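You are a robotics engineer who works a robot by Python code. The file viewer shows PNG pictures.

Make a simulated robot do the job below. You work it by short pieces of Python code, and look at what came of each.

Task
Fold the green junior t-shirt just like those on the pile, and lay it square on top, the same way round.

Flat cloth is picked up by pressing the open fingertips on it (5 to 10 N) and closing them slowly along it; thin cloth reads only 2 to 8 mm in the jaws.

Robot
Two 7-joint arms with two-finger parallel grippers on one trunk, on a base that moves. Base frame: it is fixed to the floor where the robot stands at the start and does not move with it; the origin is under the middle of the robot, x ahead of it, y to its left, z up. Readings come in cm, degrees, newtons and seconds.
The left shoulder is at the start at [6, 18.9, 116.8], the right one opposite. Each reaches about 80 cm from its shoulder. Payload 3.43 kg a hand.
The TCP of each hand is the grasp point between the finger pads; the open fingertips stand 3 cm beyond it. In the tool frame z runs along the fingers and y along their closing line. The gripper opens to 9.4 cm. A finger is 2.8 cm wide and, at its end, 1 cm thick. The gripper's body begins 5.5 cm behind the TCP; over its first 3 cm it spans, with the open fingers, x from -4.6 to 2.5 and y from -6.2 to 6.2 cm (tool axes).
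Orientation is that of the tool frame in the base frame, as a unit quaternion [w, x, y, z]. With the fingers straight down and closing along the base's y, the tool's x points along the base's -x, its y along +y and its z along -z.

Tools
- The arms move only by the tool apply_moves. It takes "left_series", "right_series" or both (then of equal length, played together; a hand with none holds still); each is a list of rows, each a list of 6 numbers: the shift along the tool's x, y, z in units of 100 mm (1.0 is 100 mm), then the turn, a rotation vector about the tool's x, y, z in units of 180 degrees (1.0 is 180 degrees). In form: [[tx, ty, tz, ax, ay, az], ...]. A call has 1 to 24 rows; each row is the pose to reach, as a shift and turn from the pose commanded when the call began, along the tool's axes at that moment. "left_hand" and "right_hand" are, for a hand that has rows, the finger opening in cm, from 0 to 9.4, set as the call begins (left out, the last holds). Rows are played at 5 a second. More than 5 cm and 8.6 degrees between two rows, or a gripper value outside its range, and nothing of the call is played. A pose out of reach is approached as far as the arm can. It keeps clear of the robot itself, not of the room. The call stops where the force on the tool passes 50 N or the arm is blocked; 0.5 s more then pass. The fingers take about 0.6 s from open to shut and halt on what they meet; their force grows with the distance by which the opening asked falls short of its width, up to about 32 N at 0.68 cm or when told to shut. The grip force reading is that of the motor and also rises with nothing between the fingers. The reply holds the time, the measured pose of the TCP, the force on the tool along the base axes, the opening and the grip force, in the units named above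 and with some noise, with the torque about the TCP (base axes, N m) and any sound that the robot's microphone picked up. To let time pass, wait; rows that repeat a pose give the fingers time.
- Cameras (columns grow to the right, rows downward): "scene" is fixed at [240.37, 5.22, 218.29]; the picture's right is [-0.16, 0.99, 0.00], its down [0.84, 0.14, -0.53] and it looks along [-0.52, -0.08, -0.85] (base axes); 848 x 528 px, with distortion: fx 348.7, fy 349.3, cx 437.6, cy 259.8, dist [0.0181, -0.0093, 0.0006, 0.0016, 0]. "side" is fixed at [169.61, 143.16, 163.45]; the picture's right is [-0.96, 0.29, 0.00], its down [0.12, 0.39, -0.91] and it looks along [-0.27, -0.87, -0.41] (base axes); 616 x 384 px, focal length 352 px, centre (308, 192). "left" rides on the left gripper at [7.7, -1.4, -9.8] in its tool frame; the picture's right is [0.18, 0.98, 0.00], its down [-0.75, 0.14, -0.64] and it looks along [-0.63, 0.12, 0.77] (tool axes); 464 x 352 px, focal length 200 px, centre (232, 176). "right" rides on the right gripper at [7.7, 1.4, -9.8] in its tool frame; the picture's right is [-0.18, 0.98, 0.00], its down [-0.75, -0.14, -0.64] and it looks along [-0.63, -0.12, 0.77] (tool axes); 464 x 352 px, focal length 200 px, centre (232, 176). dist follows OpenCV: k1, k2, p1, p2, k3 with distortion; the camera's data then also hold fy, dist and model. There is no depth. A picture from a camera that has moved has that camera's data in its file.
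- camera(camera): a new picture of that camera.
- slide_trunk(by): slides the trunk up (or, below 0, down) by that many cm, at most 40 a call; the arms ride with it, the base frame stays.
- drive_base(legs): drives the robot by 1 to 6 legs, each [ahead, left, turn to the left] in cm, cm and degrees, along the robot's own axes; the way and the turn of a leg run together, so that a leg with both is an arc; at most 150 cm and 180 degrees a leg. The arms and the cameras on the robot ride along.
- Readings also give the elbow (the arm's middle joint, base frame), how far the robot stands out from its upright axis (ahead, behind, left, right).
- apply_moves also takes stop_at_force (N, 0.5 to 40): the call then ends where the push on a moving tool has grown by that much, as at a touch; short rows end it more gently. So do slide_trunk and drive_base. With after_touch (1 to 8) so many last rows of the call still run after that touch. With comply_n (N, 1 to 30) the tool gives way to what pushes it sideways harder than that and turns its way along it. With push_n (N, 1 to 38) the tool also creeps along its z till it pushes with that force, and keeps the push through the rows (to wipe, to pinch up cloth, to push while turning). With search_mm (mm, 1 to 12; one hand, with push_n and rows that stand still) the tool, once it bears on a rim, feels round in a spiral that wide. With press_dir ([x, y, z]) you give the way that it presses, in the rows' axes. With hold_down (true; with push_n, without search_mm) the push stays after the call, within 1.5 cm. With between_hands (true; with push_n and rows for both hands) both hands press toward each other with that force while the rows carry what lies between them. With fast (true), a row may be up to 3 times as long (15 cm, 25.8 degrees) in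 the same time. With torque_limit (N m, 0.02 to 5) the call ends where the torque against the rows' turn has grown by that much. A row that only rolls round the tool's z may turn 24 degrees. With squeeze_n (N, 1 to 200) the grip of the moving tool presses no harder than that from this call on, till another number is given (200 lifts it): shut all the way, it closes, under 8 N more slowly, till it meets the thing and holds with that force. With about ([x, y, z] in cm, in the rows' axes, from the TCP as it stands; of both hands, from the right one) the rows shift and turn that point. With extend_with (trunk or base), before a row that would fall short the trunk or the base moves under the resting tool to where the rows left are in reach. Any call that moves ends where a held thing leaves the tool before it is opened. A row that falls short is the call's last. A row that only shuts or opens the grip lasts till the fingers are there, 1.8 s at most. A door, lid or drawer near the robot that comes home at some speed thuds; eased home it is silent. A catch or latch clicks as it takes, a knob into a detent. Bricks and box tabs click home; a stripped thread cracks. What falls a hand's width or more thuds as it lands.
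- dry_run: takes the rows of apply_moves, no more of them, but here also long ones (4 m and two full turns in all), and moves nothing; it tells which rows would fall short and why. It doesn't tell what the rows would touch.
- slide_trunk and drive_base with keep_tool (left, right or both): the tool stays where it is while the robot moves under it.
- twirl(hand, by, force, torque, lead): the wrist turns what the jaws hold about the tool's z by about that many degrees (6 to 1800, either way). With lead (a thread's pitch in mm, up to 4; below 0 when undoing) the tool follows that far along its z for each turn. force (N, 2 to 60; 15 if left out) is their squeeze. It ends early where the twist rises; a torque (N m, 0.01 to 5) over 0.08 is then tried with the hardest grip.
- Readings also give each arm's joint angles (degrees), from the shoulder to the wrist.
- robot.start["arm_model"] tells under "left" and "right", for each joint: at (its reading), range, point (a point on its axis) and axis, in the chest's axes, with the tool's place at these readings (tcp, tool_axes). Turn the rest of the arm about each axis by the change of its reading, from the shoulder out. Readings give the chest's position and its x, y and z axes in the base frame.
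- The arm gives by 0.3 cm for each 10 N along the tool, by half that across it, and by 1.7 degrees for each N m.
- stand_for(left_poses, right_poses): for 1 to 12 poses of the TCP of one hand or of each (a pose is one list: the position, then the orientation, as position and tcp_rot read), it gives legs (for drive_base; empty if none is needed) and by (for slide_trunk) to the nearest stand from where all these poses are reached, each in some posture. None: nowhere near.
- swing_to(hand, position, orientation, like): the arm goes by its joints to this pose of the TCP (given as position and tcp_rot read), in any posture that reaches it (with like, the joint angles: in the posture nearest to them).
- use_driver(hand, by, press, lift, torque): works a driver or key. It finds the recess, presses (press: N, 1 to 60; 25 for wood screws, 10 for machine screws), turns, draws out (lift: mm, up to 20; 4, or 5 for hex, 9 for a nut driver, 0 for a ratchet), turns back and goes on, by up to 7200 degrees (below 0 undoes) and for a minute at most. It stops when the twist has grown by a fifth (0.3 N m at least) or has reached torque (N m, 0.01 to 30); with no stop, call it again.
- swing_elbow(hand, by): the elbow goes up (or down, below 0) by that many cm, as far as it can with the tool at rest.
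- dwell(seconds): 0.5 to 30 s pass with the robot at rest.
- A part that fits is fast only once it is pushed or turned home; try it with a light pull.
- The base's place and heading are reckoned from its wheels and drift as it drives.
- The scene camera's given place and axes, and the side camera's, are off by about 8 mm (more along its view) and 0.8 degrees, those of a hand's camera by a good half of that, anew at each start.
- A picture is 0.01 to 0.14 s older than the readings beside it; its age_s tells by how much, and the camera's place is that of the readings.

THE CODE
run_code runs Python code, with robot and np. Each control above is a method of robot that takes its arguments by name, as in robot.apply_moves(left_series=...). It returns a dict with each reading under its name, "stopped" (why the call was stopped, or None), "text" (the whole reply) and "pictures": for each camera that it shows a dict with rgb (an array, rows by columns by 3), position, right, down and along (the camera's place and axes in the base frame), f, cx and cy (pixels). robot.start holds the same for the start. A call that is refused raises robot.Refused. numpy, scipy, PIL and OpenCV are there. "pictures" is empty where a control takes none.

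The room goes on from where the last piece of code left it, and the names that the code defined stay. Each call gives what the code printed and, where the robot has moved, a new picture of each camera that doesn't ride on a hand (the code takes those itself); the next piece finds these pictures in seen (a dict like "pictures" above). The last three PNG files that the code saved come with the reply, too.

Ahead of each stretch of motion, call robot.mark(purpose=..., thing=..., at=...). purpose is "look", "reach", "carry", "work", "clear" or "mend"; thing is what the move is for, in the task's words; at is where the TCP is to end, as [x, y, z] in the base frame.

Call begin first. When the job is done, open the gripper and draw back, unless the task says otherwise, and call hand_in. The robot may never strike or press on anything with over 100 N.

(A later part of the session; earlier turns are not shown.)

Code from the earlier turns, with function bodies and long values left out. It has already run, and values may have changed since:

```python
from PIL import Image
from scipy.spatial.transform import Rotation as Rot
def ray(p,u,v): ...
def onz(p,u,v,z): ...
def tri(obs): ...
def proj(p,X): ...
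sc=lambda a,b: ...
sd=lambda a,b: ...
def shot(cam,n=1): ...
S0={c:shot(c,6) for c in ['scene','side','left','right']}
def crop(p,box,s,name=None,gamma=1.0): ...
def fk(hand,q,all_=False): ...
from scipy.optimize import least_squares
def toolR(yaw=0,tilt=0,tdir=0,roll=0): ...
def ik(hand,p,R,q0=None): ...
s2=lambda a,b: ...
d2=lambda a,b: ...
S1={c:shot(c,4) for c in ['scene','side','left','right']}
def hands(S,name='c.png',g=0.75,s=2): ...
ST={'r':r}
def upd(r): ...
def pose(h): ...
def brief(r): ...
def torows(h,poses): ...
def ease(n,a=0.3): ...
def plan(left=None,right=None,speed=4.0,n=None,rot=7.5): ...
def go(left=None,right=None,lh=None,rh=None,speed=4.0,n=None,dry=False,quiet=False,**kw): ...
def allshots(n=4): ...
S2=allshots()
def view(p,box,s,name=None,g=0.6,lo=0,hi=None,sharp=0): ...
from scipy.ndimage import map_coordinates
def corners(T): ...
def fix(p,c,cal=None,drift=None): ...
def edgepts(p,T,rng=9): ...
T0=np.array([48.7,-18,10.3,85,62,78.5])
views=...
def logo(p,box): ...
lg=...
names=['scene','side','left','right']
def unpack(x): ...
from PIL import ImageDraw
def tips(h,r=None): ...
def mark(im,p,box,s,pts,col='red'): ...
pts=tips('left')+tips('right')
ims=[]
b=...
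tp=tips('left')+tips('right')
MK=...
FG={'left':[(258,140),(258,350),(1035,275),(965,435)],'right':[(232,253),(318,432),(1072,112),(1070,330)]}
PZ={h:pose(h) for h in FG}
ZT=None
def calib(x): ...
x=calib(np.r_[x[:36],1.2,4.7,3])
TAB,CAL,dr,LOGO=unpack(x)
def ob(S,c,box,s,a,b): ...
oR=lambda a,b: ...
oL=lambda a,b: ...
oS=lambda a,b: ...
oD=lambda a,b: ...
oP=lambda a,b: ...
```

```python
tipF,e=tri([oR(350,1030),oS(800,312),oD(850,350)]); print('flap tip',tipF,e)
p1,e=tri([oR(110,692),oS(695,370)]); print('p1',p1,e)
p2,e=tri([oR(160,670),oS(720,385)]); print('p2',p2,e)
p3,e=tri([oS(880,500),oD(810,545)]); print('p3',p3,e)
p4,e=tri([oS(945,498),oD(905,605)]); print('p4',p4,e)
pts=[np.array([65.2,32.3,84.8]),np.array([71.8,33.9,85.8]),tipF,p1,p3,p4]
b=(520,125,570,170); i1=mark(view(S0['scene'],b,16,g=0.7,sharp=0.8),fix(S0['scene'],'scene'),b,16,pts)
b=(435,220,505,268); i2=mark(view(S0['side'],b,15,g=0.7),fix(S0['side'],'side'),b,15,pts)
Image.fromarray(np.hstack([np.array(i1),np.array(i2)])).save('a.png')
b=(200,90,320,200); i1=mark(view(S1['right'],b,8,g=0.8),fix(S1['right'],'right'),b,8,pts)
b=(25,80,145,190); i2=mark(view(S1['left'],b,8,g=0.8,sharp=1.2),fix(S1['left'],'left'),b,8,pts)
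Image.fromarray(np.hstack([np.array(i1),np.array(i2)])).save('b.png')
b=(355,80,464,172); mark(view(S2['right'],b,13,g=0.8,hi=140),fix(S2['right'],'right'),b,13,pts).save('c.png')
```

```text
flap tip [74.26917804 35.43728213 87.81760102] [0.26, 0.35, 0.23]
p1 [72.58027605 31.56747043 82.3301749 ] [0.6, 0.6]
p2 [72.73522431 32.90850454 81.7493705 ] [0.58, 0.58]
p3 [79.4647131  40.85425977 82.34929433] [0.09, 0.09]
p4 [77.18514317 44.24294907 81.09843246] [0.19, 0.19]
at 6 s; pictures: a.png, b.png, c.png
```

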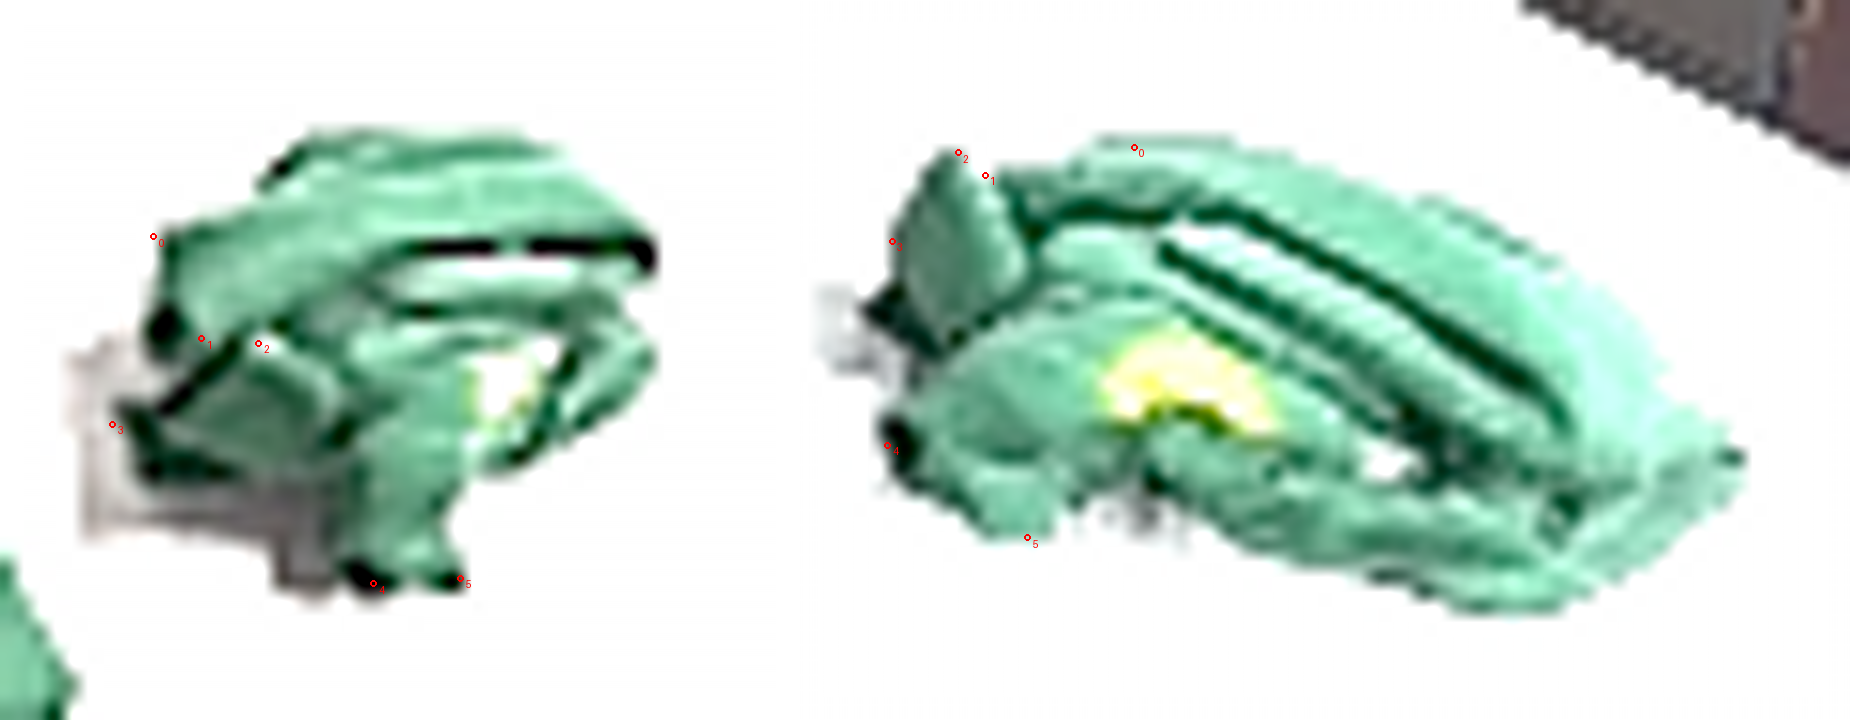

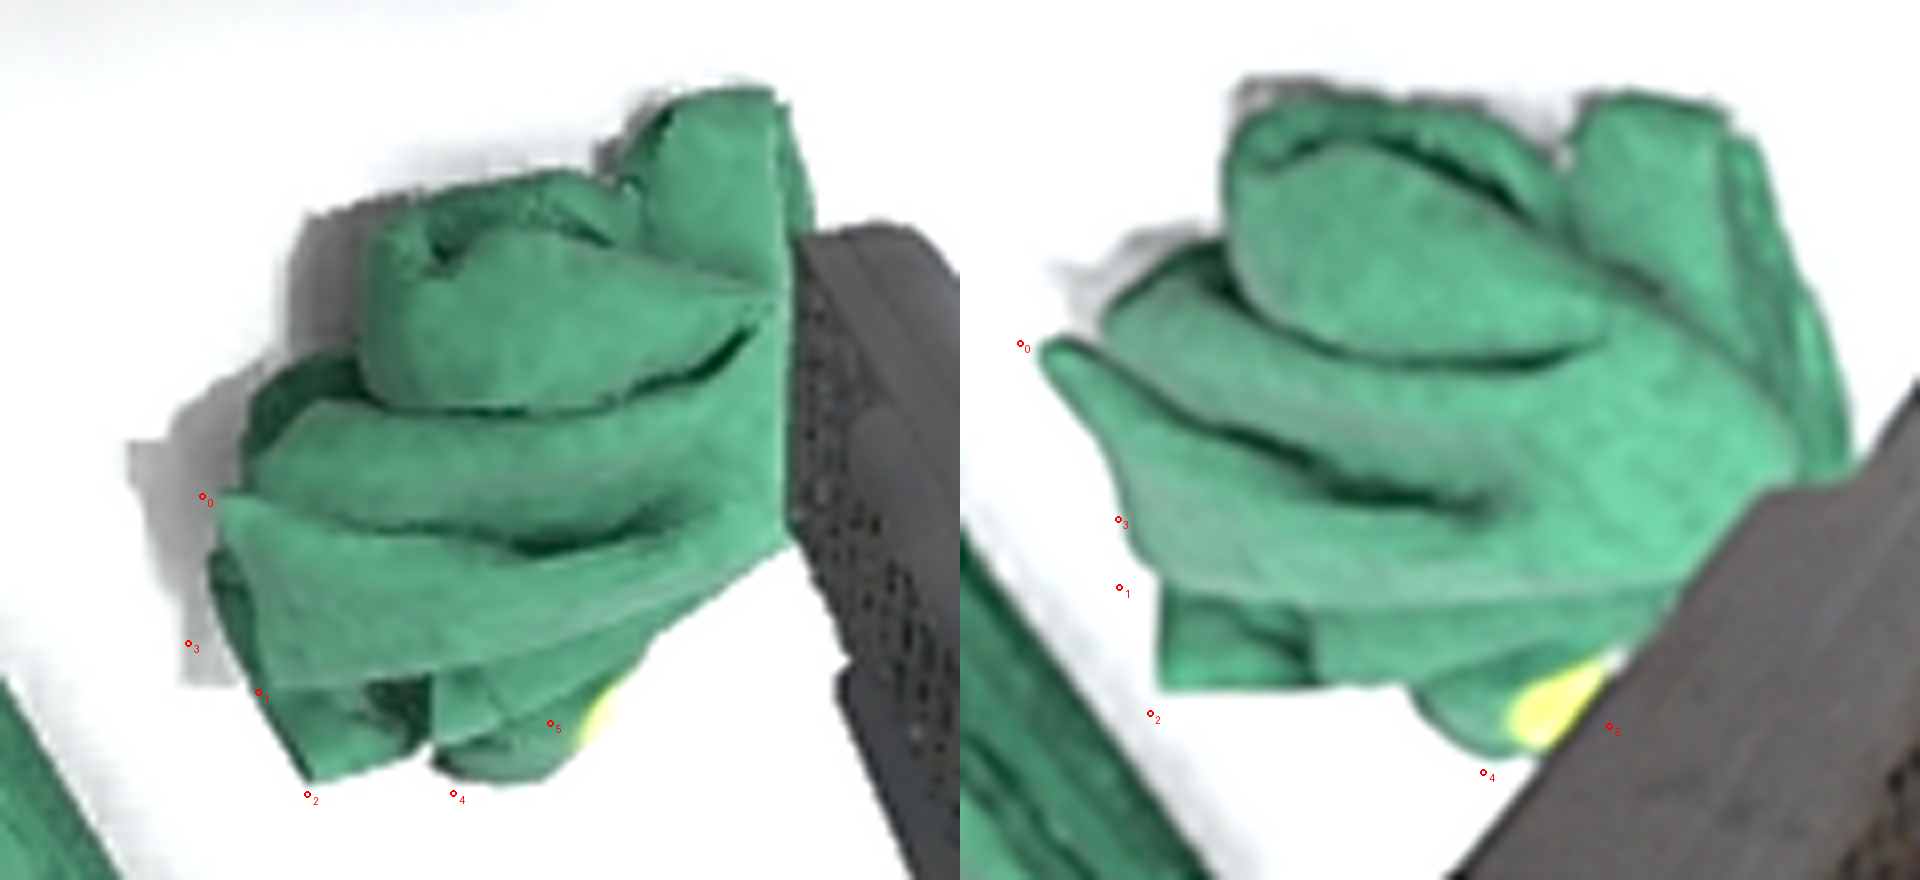

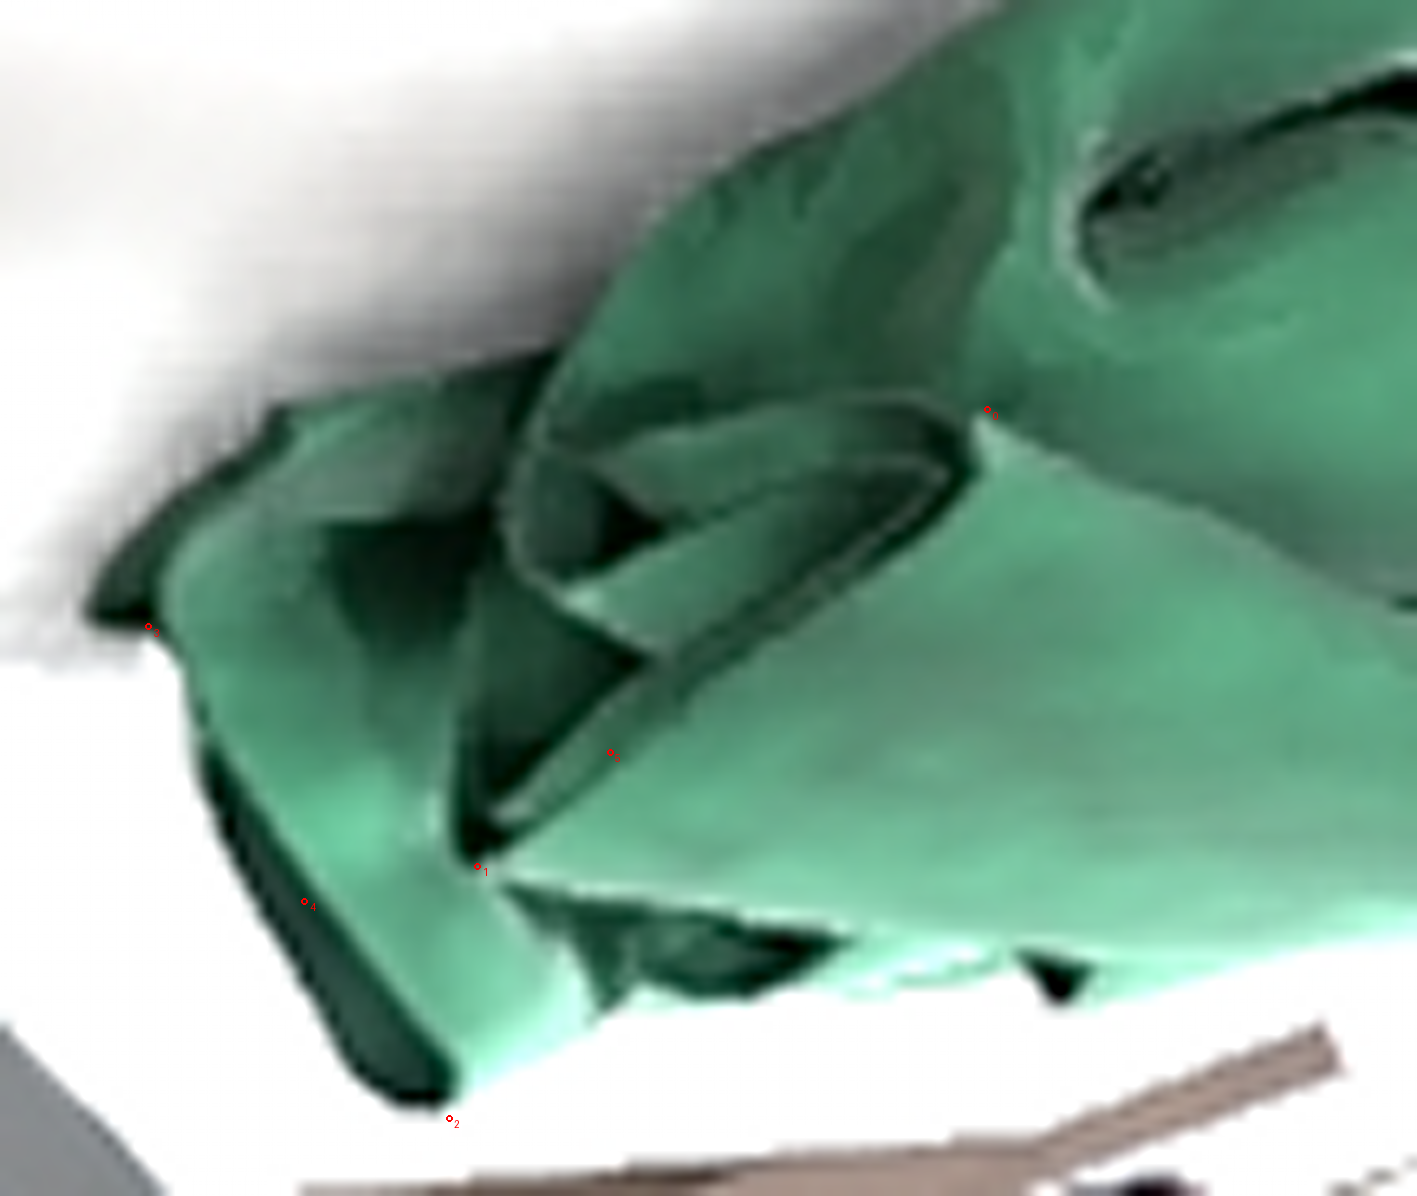

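```python
robot.mark(purpose='reach',thing='hem of the green junior t-shirt',at=[66,29,95])
W=[([64,18,98],toolR(55,25,55)),([66,29,95],toolR(90,20,90))]
go(right=W,dry=True)
go(right=W)
S3={'right':shot('right',6)}
view(S3['right'],(60,0,420,230),4,'a.png',0.75)
```

```text
11 rows: every row is in reach
t 8.7 stopped: None
  left [60.92, 46.87, 102.14] F [0.1, -0.3, 0.3] w 9.39 g 0.1 q [-5.3, 32.7, -4.6, 115.7, -0.3, 36.2, 5.4]
  right [65.96, 29.06, 95.03] F [0.0, -0.1, 0.3] w 9.39 g 0.0 q [-13.2, 43.9, 0.1, 110.0, -132.8, -25.5, 70.0]
  chest [20.54, 24.04, 116.73] ["right joints allow a turn about the tool's z of: [100.0, -250.0]"]
at 9 s; pictures: scene, side, a.png
```

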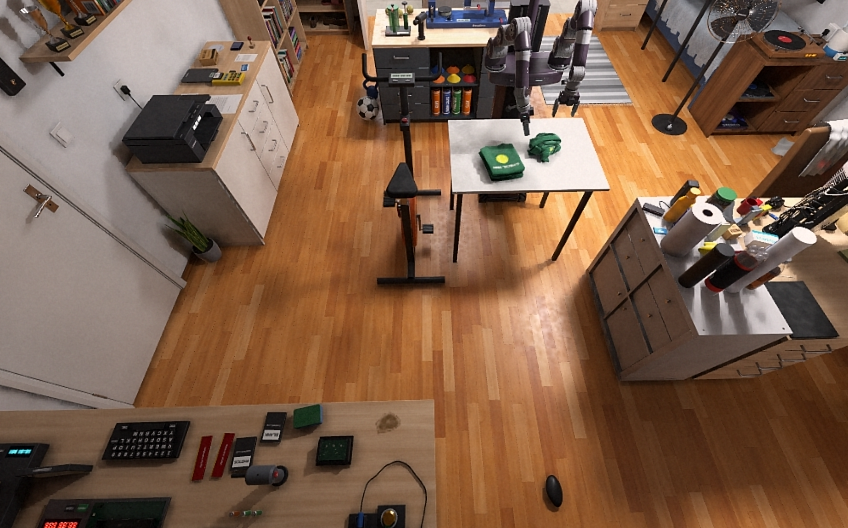

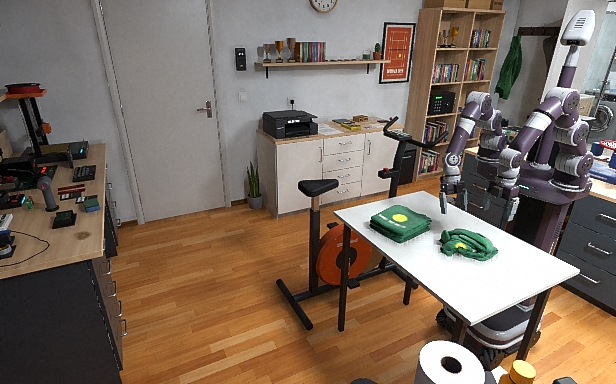

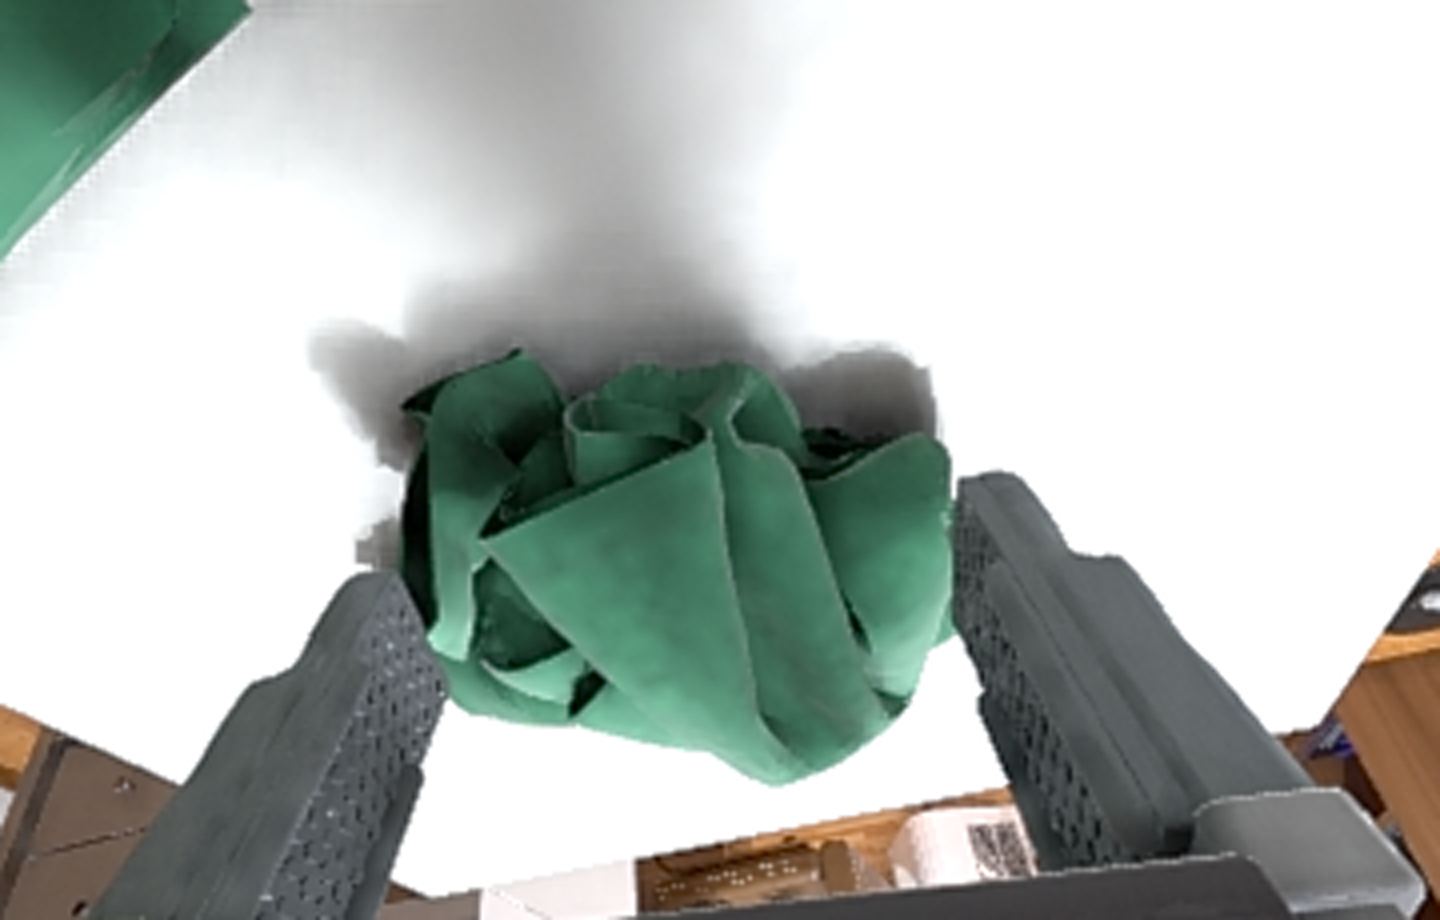

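```python
S3['right']=shot('right',16)
view(S3['right'],(155,80,305,200),10,'a.png',0.7,hi=130)
view(S3['right'],(172,85,272,150),16,'b.png',0.65,hi=110)
```

```text
at 9 s; pictures: a.png, b.png
```

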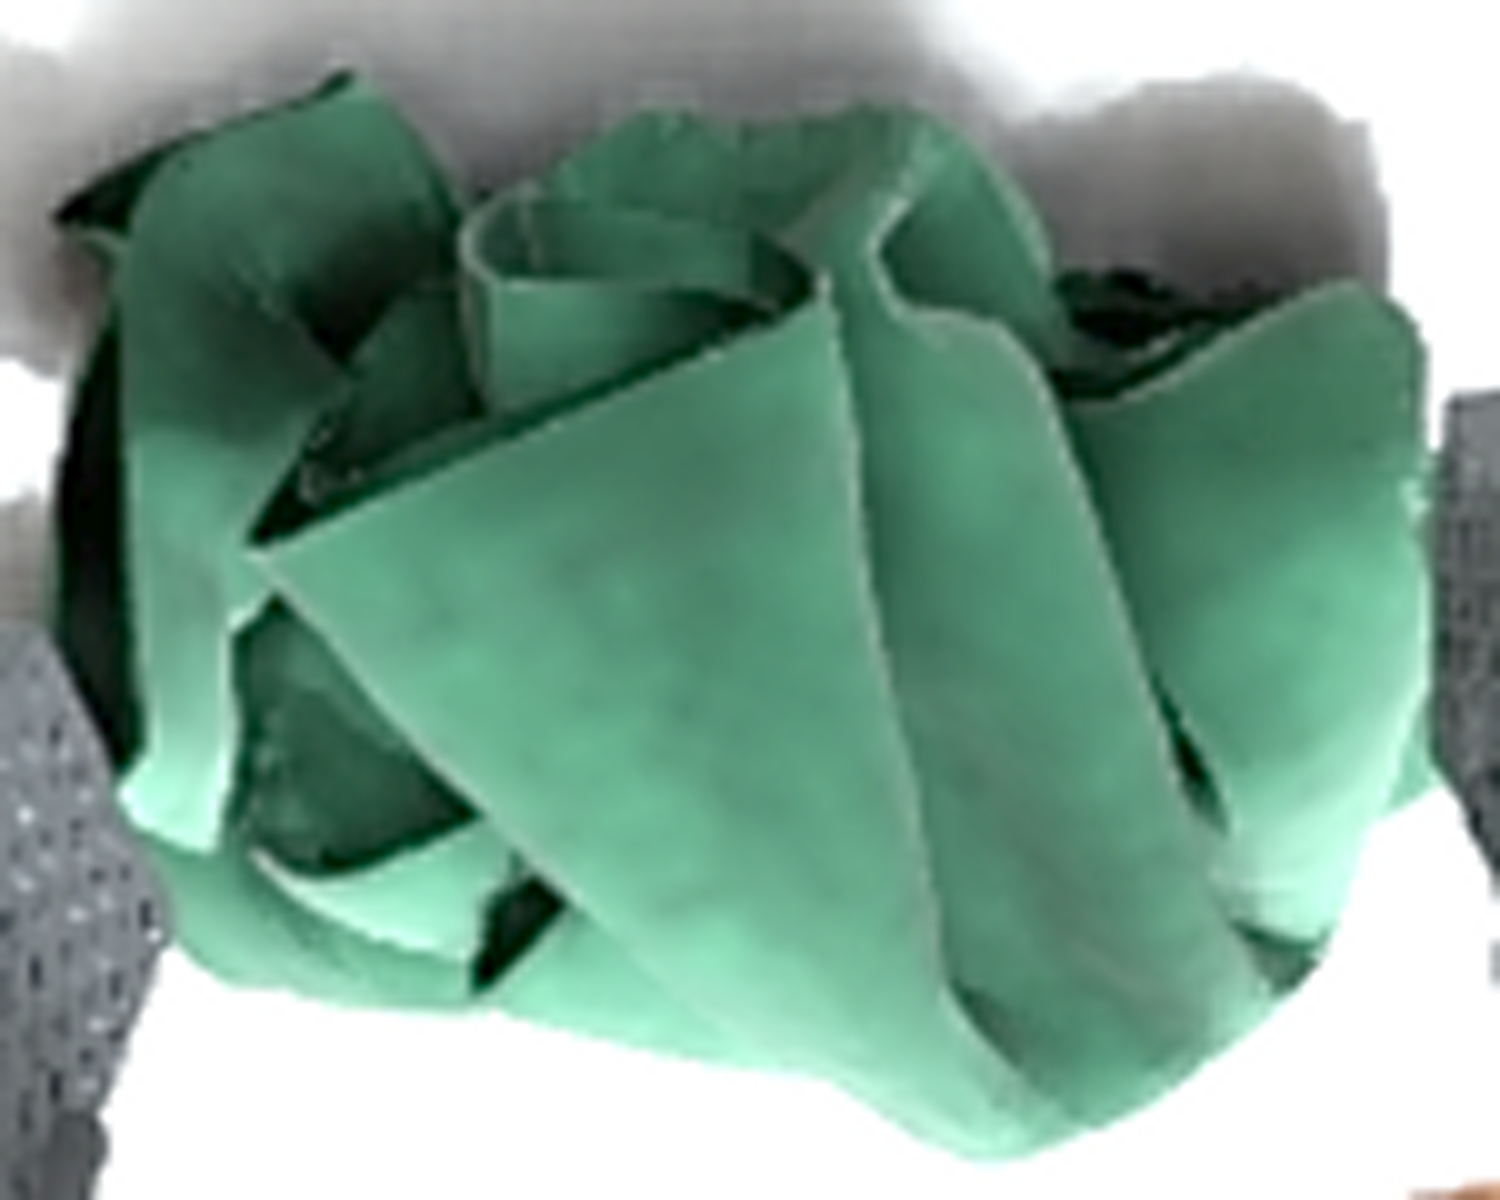

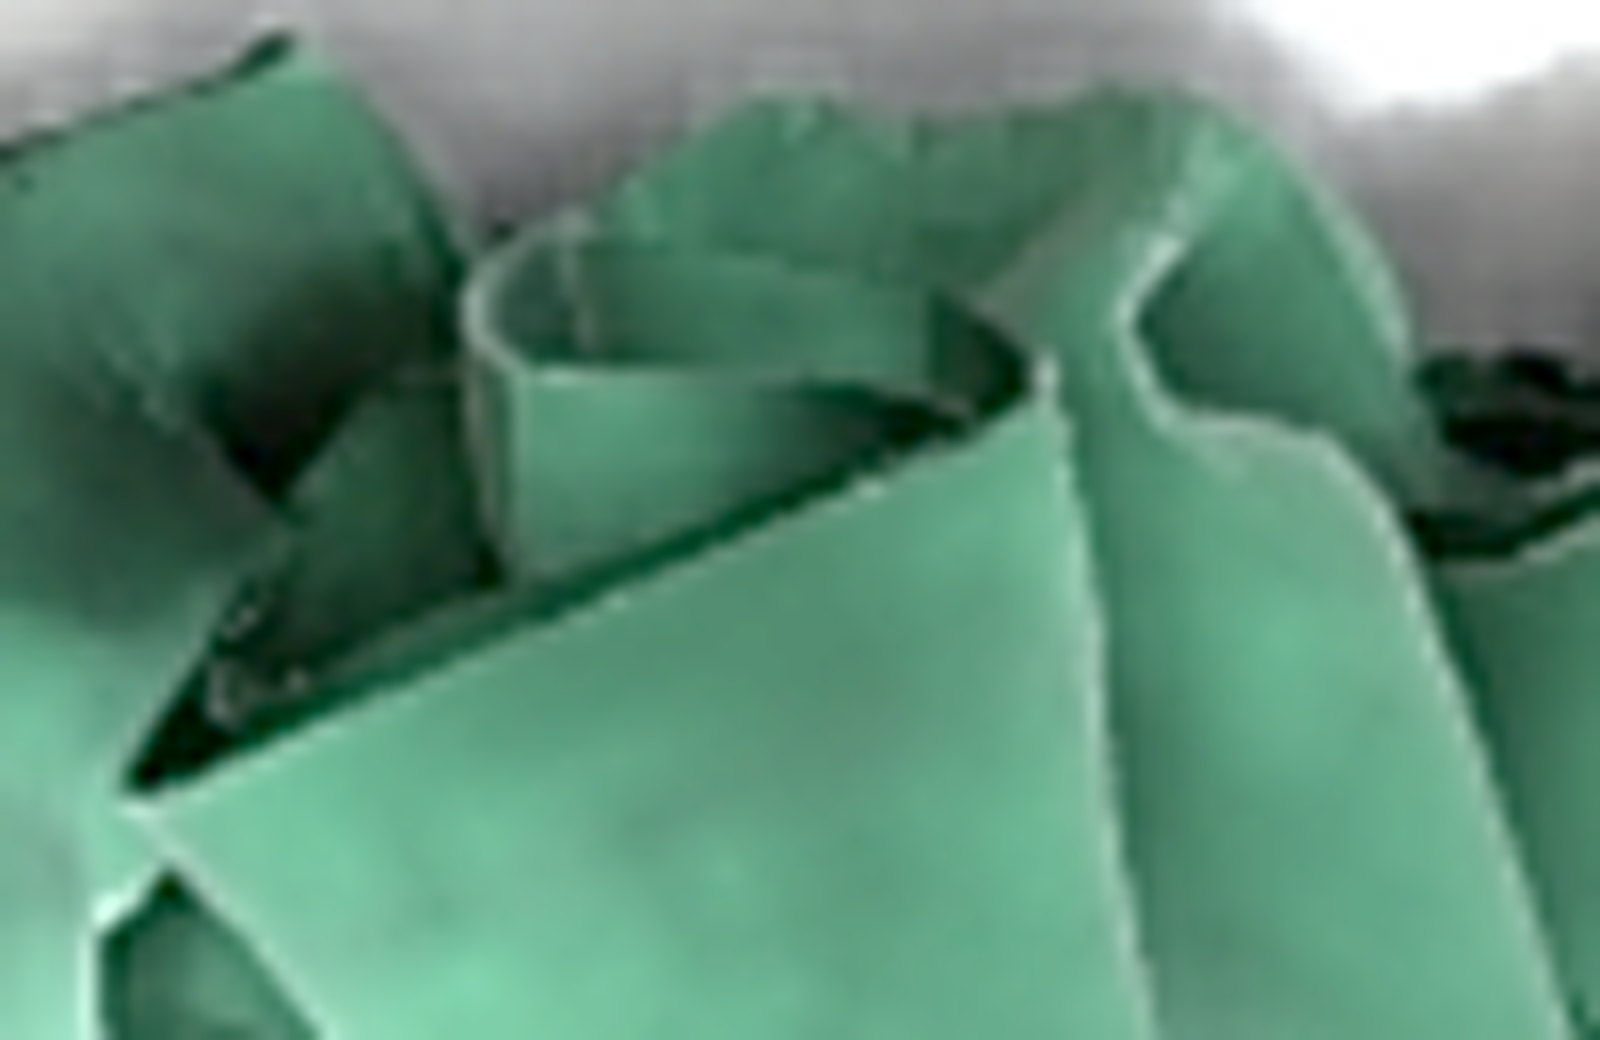

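```python
o3=lambda a,b:ob(S3,'right',(155,80),10,a,b)
print('A',tri([o3(822,285),oR(720,562),oL(660,402)]),tri([o3(822,285),oR(720,562)]))
print('B',tri([o3(250,555),oR(380,868)]))
print('ridge2',tri([o3(1020,345),oL(830,335)]),tri([o3(880,250),oR(795,435)]))
print('loop',tri([o3(480,283),oR(440,690)]),tri([o3(530,195),oR(415,585)]))
print('sleeve',tri([o3(125,800),oR(350,1030)]),tri([o3(345,75),oR(240,555)]),tri([o3(57,215),oR(110,692)]))
print('ridgeA along',[onz(*o3(a,b),85.2).round(1) for a,b in [(850,420),(880,650),(930,900)]])
```

```text
A (array([65.18847888, 32.54863386, 85.05645379]), [0.41, 0.35, 0.22]) (array([65.45024821, 33.10782673, 84.69703651]), [0.31, 0.31])
B (array([72.17918417, 34.83182356, 85.55103306]), [0.2, 0.2])
ridge2 (array([63.04497302, 35.3612149 , 83.8775379 ]), [0.2, 0.2]) (array([64.81155653, 34.15478898, 83.16606237]), [0.26, 0.26])
loop (array([68.8916193 , 32.69385404, 84.37300536]), [0.21, 0.21]) (array([68.54984431, 32.81139035, 82.77990649]), [0.39, 0.39])
sleeve (array([74.16557561, 35.94213926, 87.62797888]), [0.43, 0.43]) (array([70.56276369, 32.43322427, 80.7496766 ]), [0.33, 0.33]) (array([74.58162453, 33.6229503 , 80.67627379]), [0.27, 0.27])
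ridgeA along [array([65.2, 34.9, 85.2]), array([65.4, 38.8, 85.2]), array([65.4, 44.9, 85.2])]
at 9 s; pictures: none, as the robot has not moved
```

```python
robot.mark(purpose='reach',thing='hem of the green junior t-shirt',at=[66.3,33.5,85.3])
Rg=toolR(90,20,90)
go(right=[([66.3,32,90],Rg),([66.3,33.5,85.3],Rg)],rh=6.5,speed=2.2)
a=shot('right',2)
def grip(lh=None,rh=None,n=1,**kw):
    k={}
    if lh is not None: k.update(left_series=[[0]*6]*n,left_hand=lh)
    if rh is not None: k.update(right_series=[[0]*6]*n,right_hand=rh)
    r=upd(robot.apply_moves(**k,**kw)); brief(r); return r
crop(a,(60,0,420,260),3,'a.png',0.6)
```

```text
t 10.4 stopped: None
  left [60.92, 46.88, 102.14] F [0.1, -0.3, 0.3] w 9.39 g 0.0 q [-5.2, 32.7, -4.6, 115.7, -0.3, 36.2, 5.4]
  right [66.35, 33.49, 85.4] F [-0.1, 0.0, 0.7] w 6.51 g 0.0 q [-18.7, 58.3, 5.1, 97.0, -117.4, -19.4, 59.1]
  chest [20.55, 24.06, 116.74] ["right joints allow a turn about the tool's z of: [110.0, -260.0]"]
at 11 s; pictures: scene, side, a.png
```

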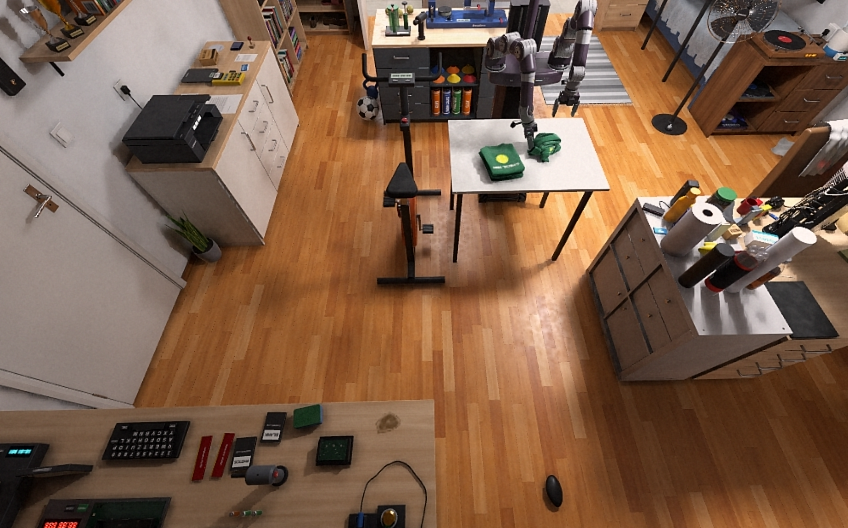

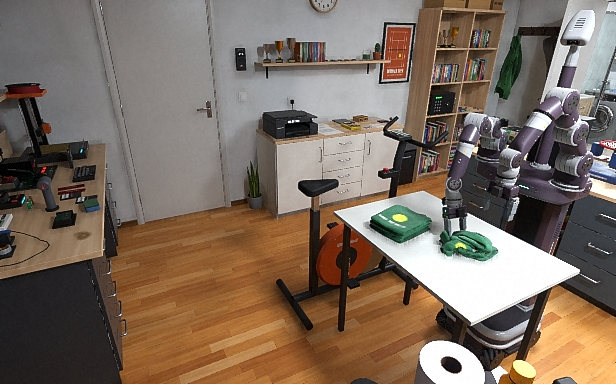

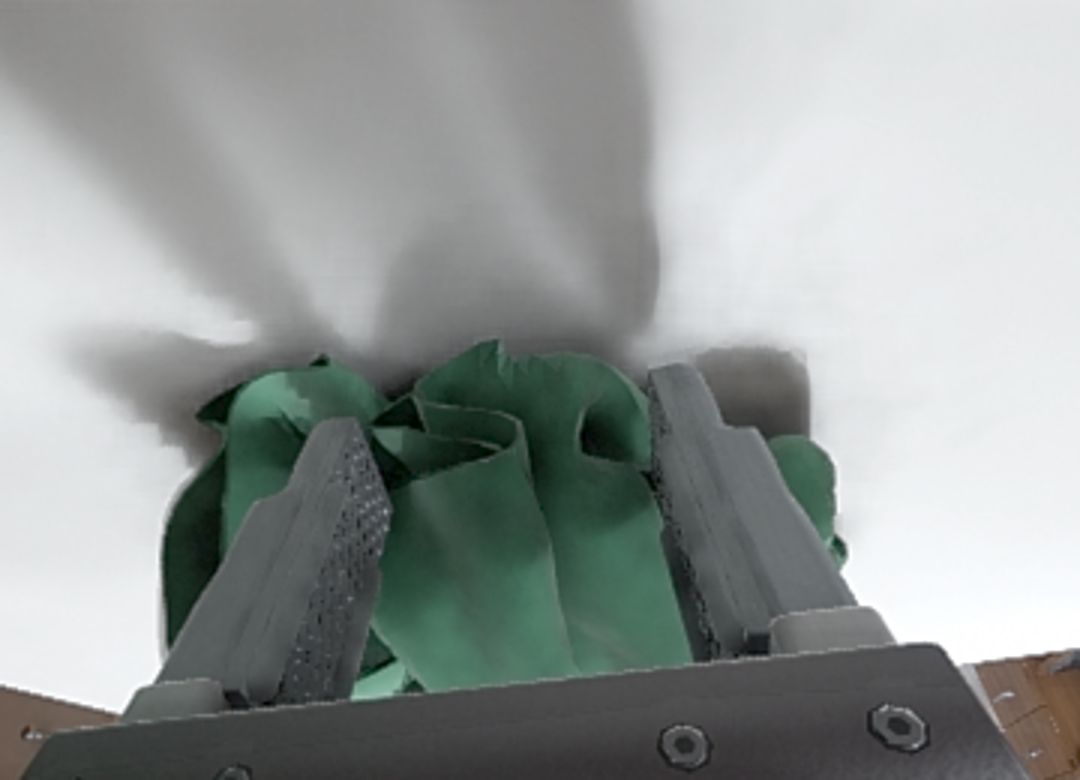

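```python
grip(rh=0)
WL=[([55,54,103],toolR(-15,25,-20)),([51,59,103],toolR(-45,55,-45))]
WR=[([66,35,100],toolR(80,25,80)),([66,38,119],toolR(60,50,60))]
go(WL,WR,dry=True)
crop(shot('right',2),(60,0,420,260),3,'a.png',0.6)
```

```text
t 16.0 stopped: None
  left [60.93, 46.88, 102.13] F [0.1, -0.3, 0.3] w 9.39 g 0.1 q [-5.2, 32.7, -4.6, 115.7, -0.3, 36.3, 5.4]
  right [66.4, 33.51, 85.37] F [-0.1, 0.0, 0.3] w 0.72 g 14.1 q [-18.5, 58.6, 4.9, 96.7, -117.9, -20.0, 59.7]
  chest [20.55, 24.07, 116.73] ["right joints allow a turn about the tool's z of: [110.0, -260.0]"]
12 rows: left hand would fall short: row 11, 12 (row 11: joint 6 at its end (1 is at the shoulder); short by 0.4 cm and 4.0 degrees; another posture of the arm reaches the last pose; with extend_with the robot looks for a place from which the rows are in reach)
at 16 s; pictures: scene, side, a.png
```

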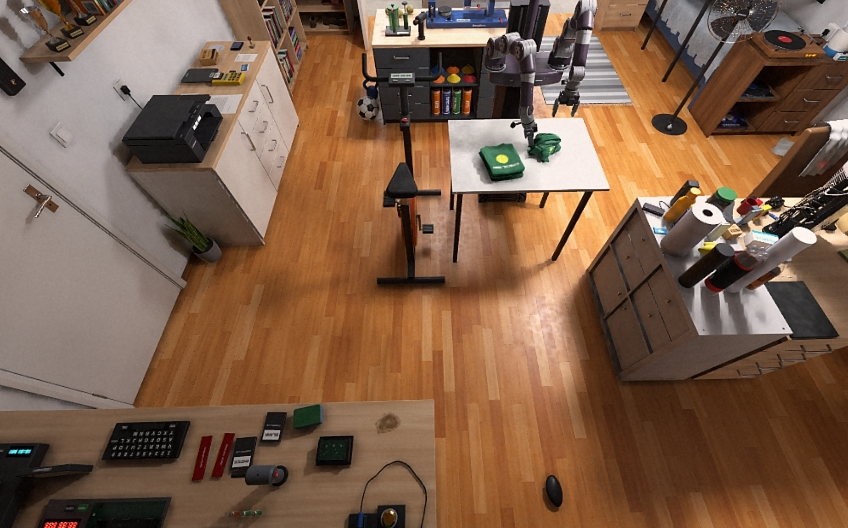

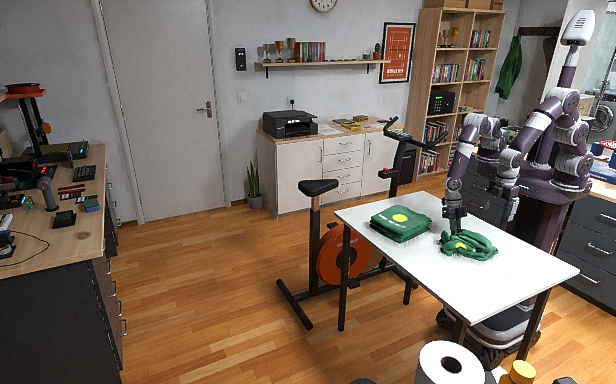

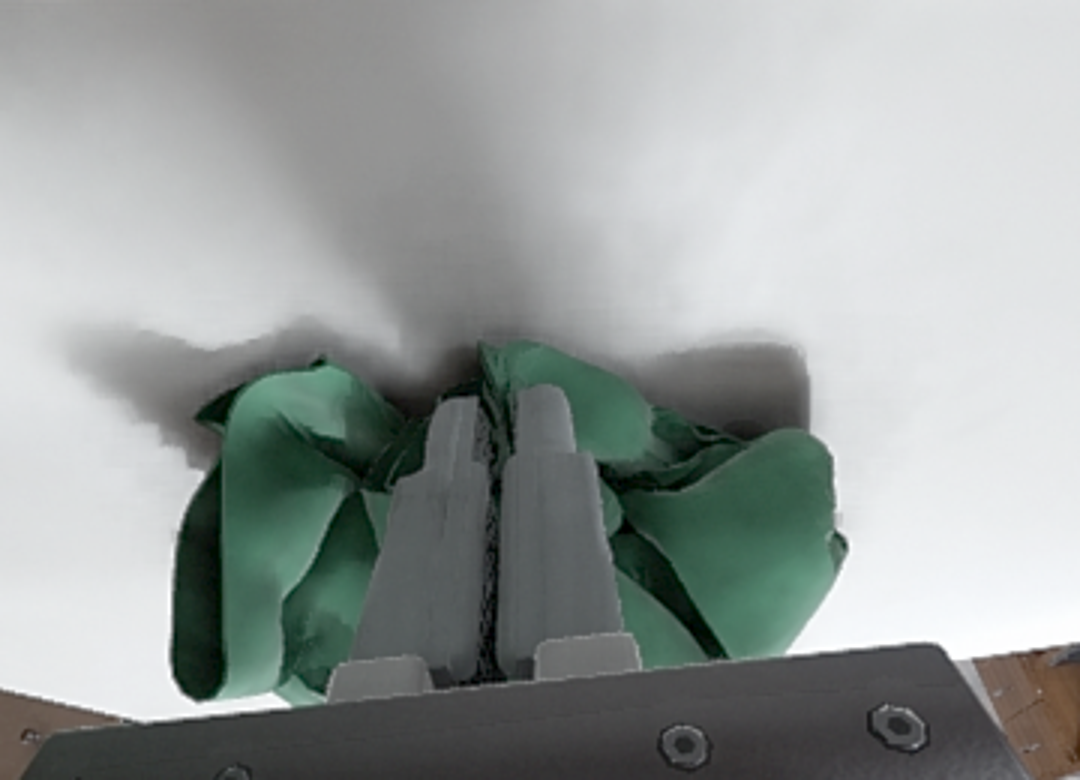

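```python
WL=[([56,54,100],toolR(0,45,8)),([53,59,101],toolR(-42,58,-42))]
d=go(WL,WR,dry=True)
if 'every row' in d['text']:
    robot.mark(purpose='work',thing='green junior t-shirt (lift by the hem to open it)',at=[66,38,119])
    go(WL,WR,speed=3.2)
    robot.dwell(seconds=0.5) if False else None
    S4=allshots(3)
    def pair(S,name,bs=(490,60,600,190),bd=(410,110,530,280),s=6):
        i1=crop(S['scene'],bs,s*(bd[3]-bd[1])/(bs[3]-bs[1]),None,0.65); i2=crop(S['side'],bd,s,None,0.65)
        im=Image.new('RGB',(i1.width+i2.width,i2.height)); im.paste(i1,(0,0)); im.paste(i2,(i1.width,0)); im.save(name)
    pair(S4,'a.png'); hands(S4,'b.png',0.65)
```

```text
15 rows: every row is in reach
t 20.2 stopped: None
  left [52.92, 58.9, 100.97] F [0.0, 0.6, 0.0] w 9.39 g 0.1 q [47.7, 31.6, 18.8, 117.8, -106.3, -60.9, 13.1]
  right [65.75, 37.96, 118.99] F [0.0, 0.1, 0.0] w 0.72 g 13.5 q [-22.0, 19.2, -12.6, 123.5, -98.7, -21.6, 79.9]
  chest [20.46, 24.12, 116.64] ["left joints allow a turn about the tool's z of: [190.0, -160.0]", "right joints allow a turn about the tool's z of: [90.0, -280.0]"]
at 22 s; pictures: scene, side, a.png, b.png
```

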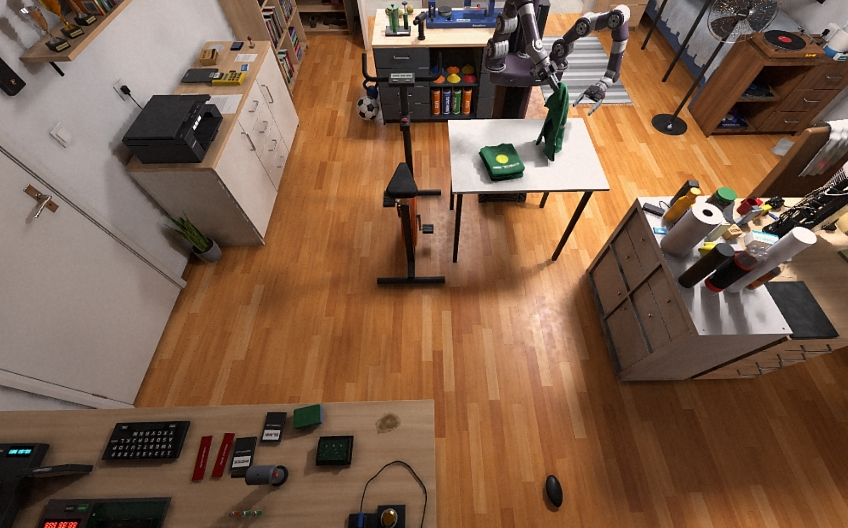

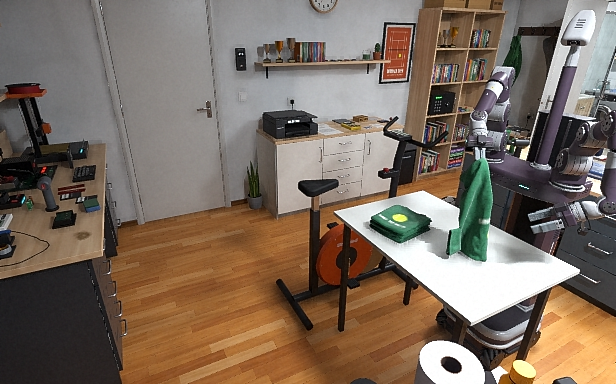

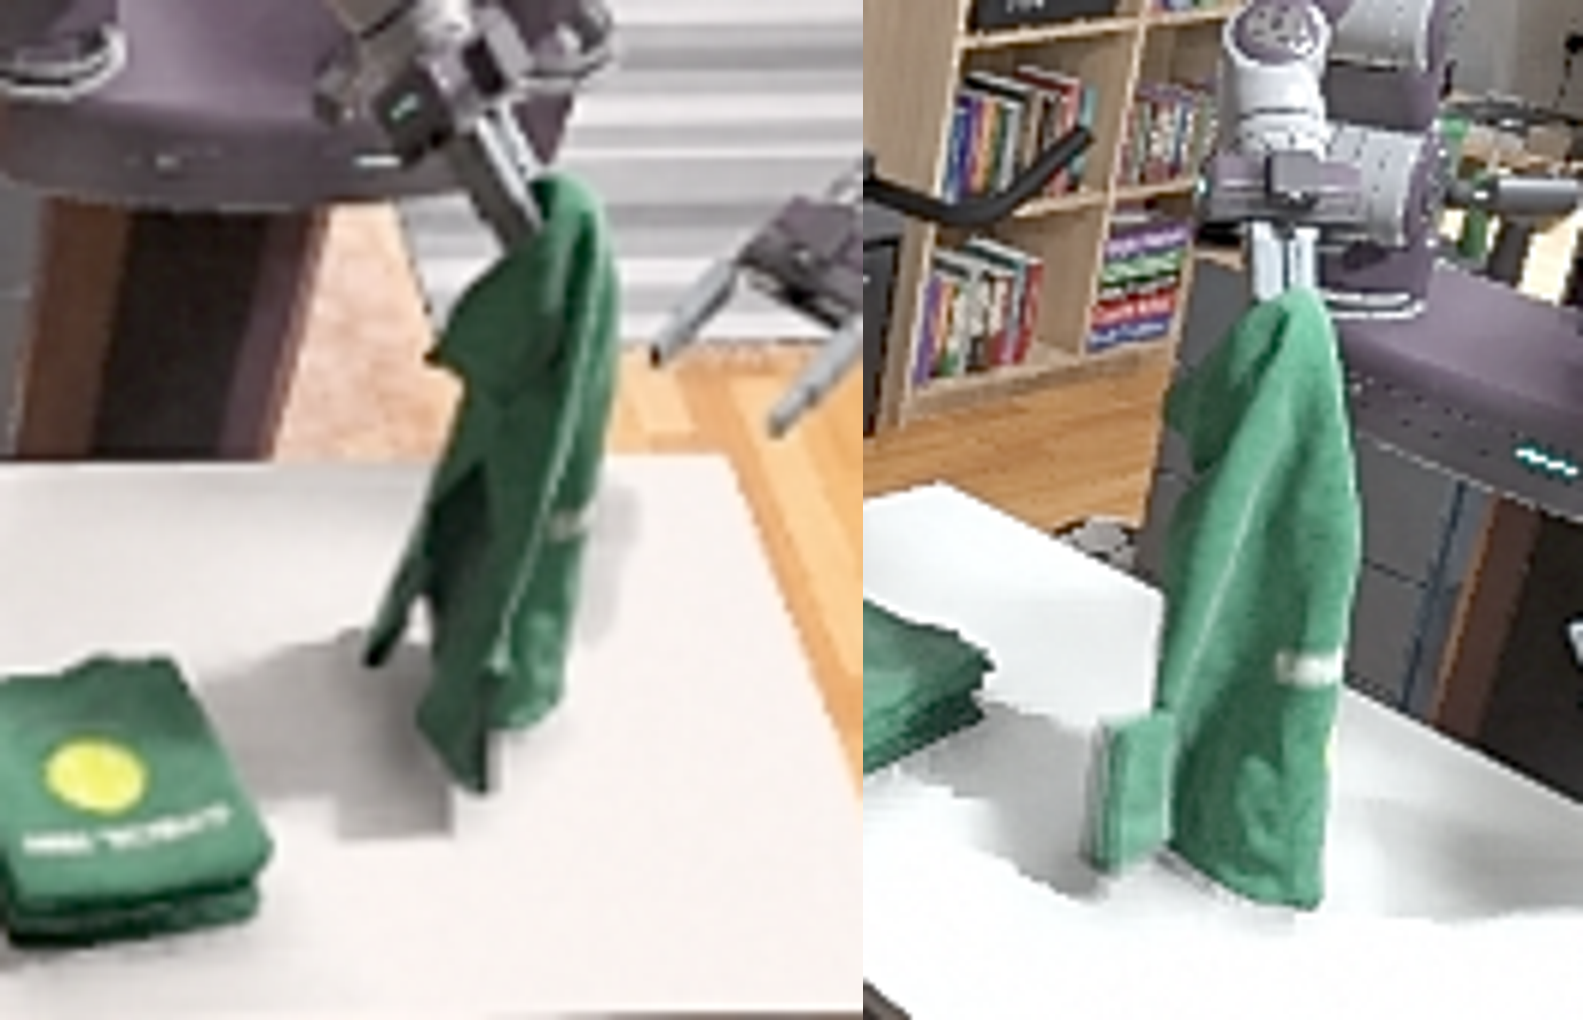

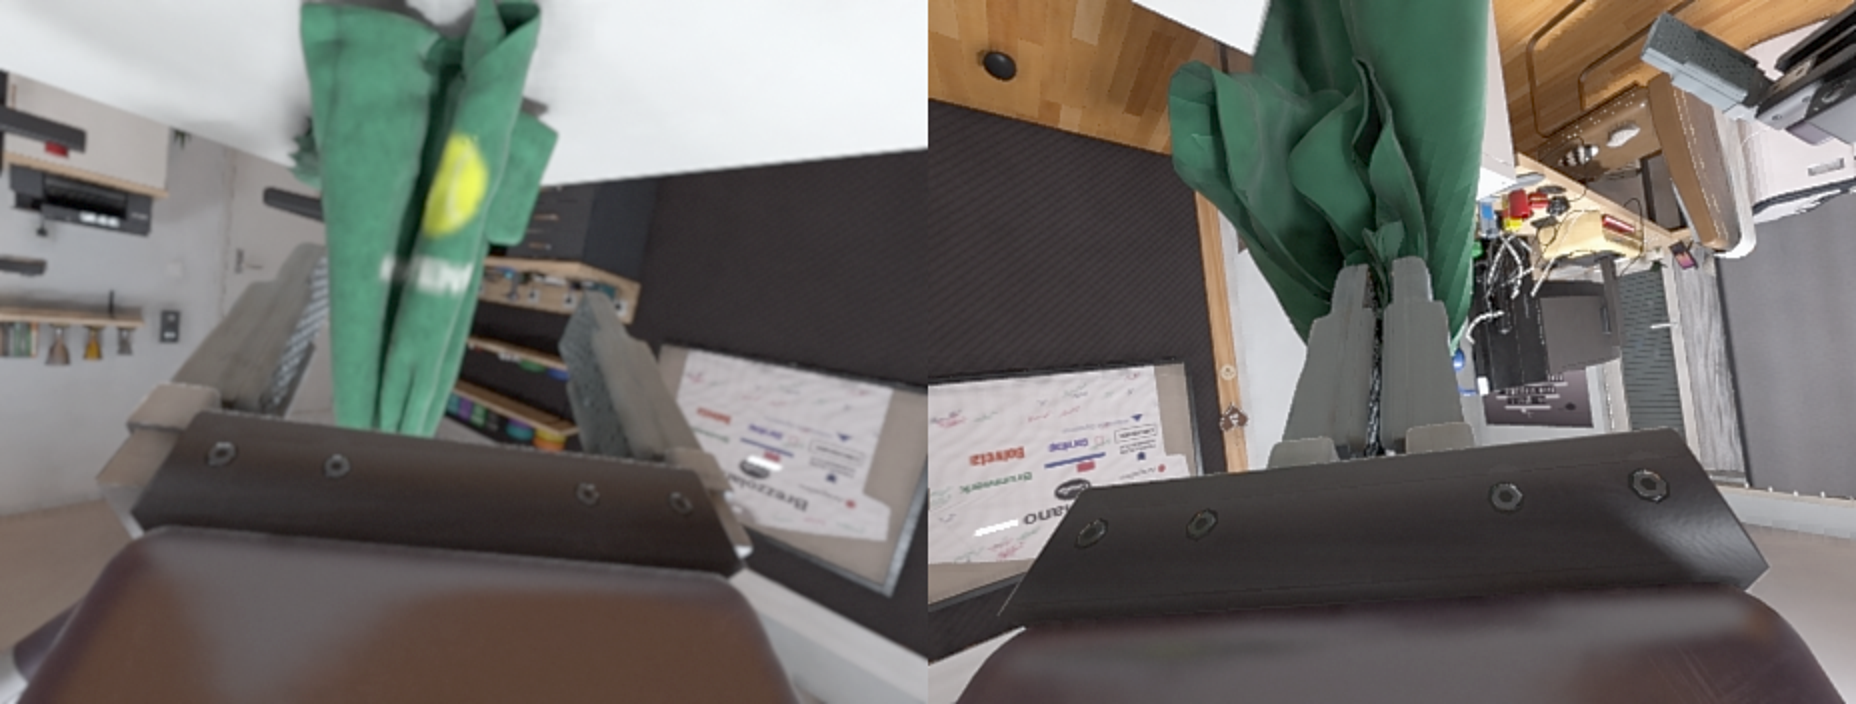

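```python
S4=allshots(8)
view(S4['right'],(110,0,290,190),7,'a.png',0.75,hi=130)
view(S4['left'],(135,0,295,225),6,'b.png',0.9,hi=190,sharp=1)
i1=view(S4['scene'],(528,75,578,168),13,None,0.7,hi=150,sharp=0.5); i2=view(S4['side'],(440,152,498,266),10.6,None,0.8,hi=170)
im=Image.new('RGB',(i1.width+i2.width,i1.height)); im.paste(i1,(0,0)); im.paste(i2,(i1.width,0)); im.save('c.png'); print(i1.width)
```

```text
650
at 24 s; pictures: a.png, b.png, c.png
```

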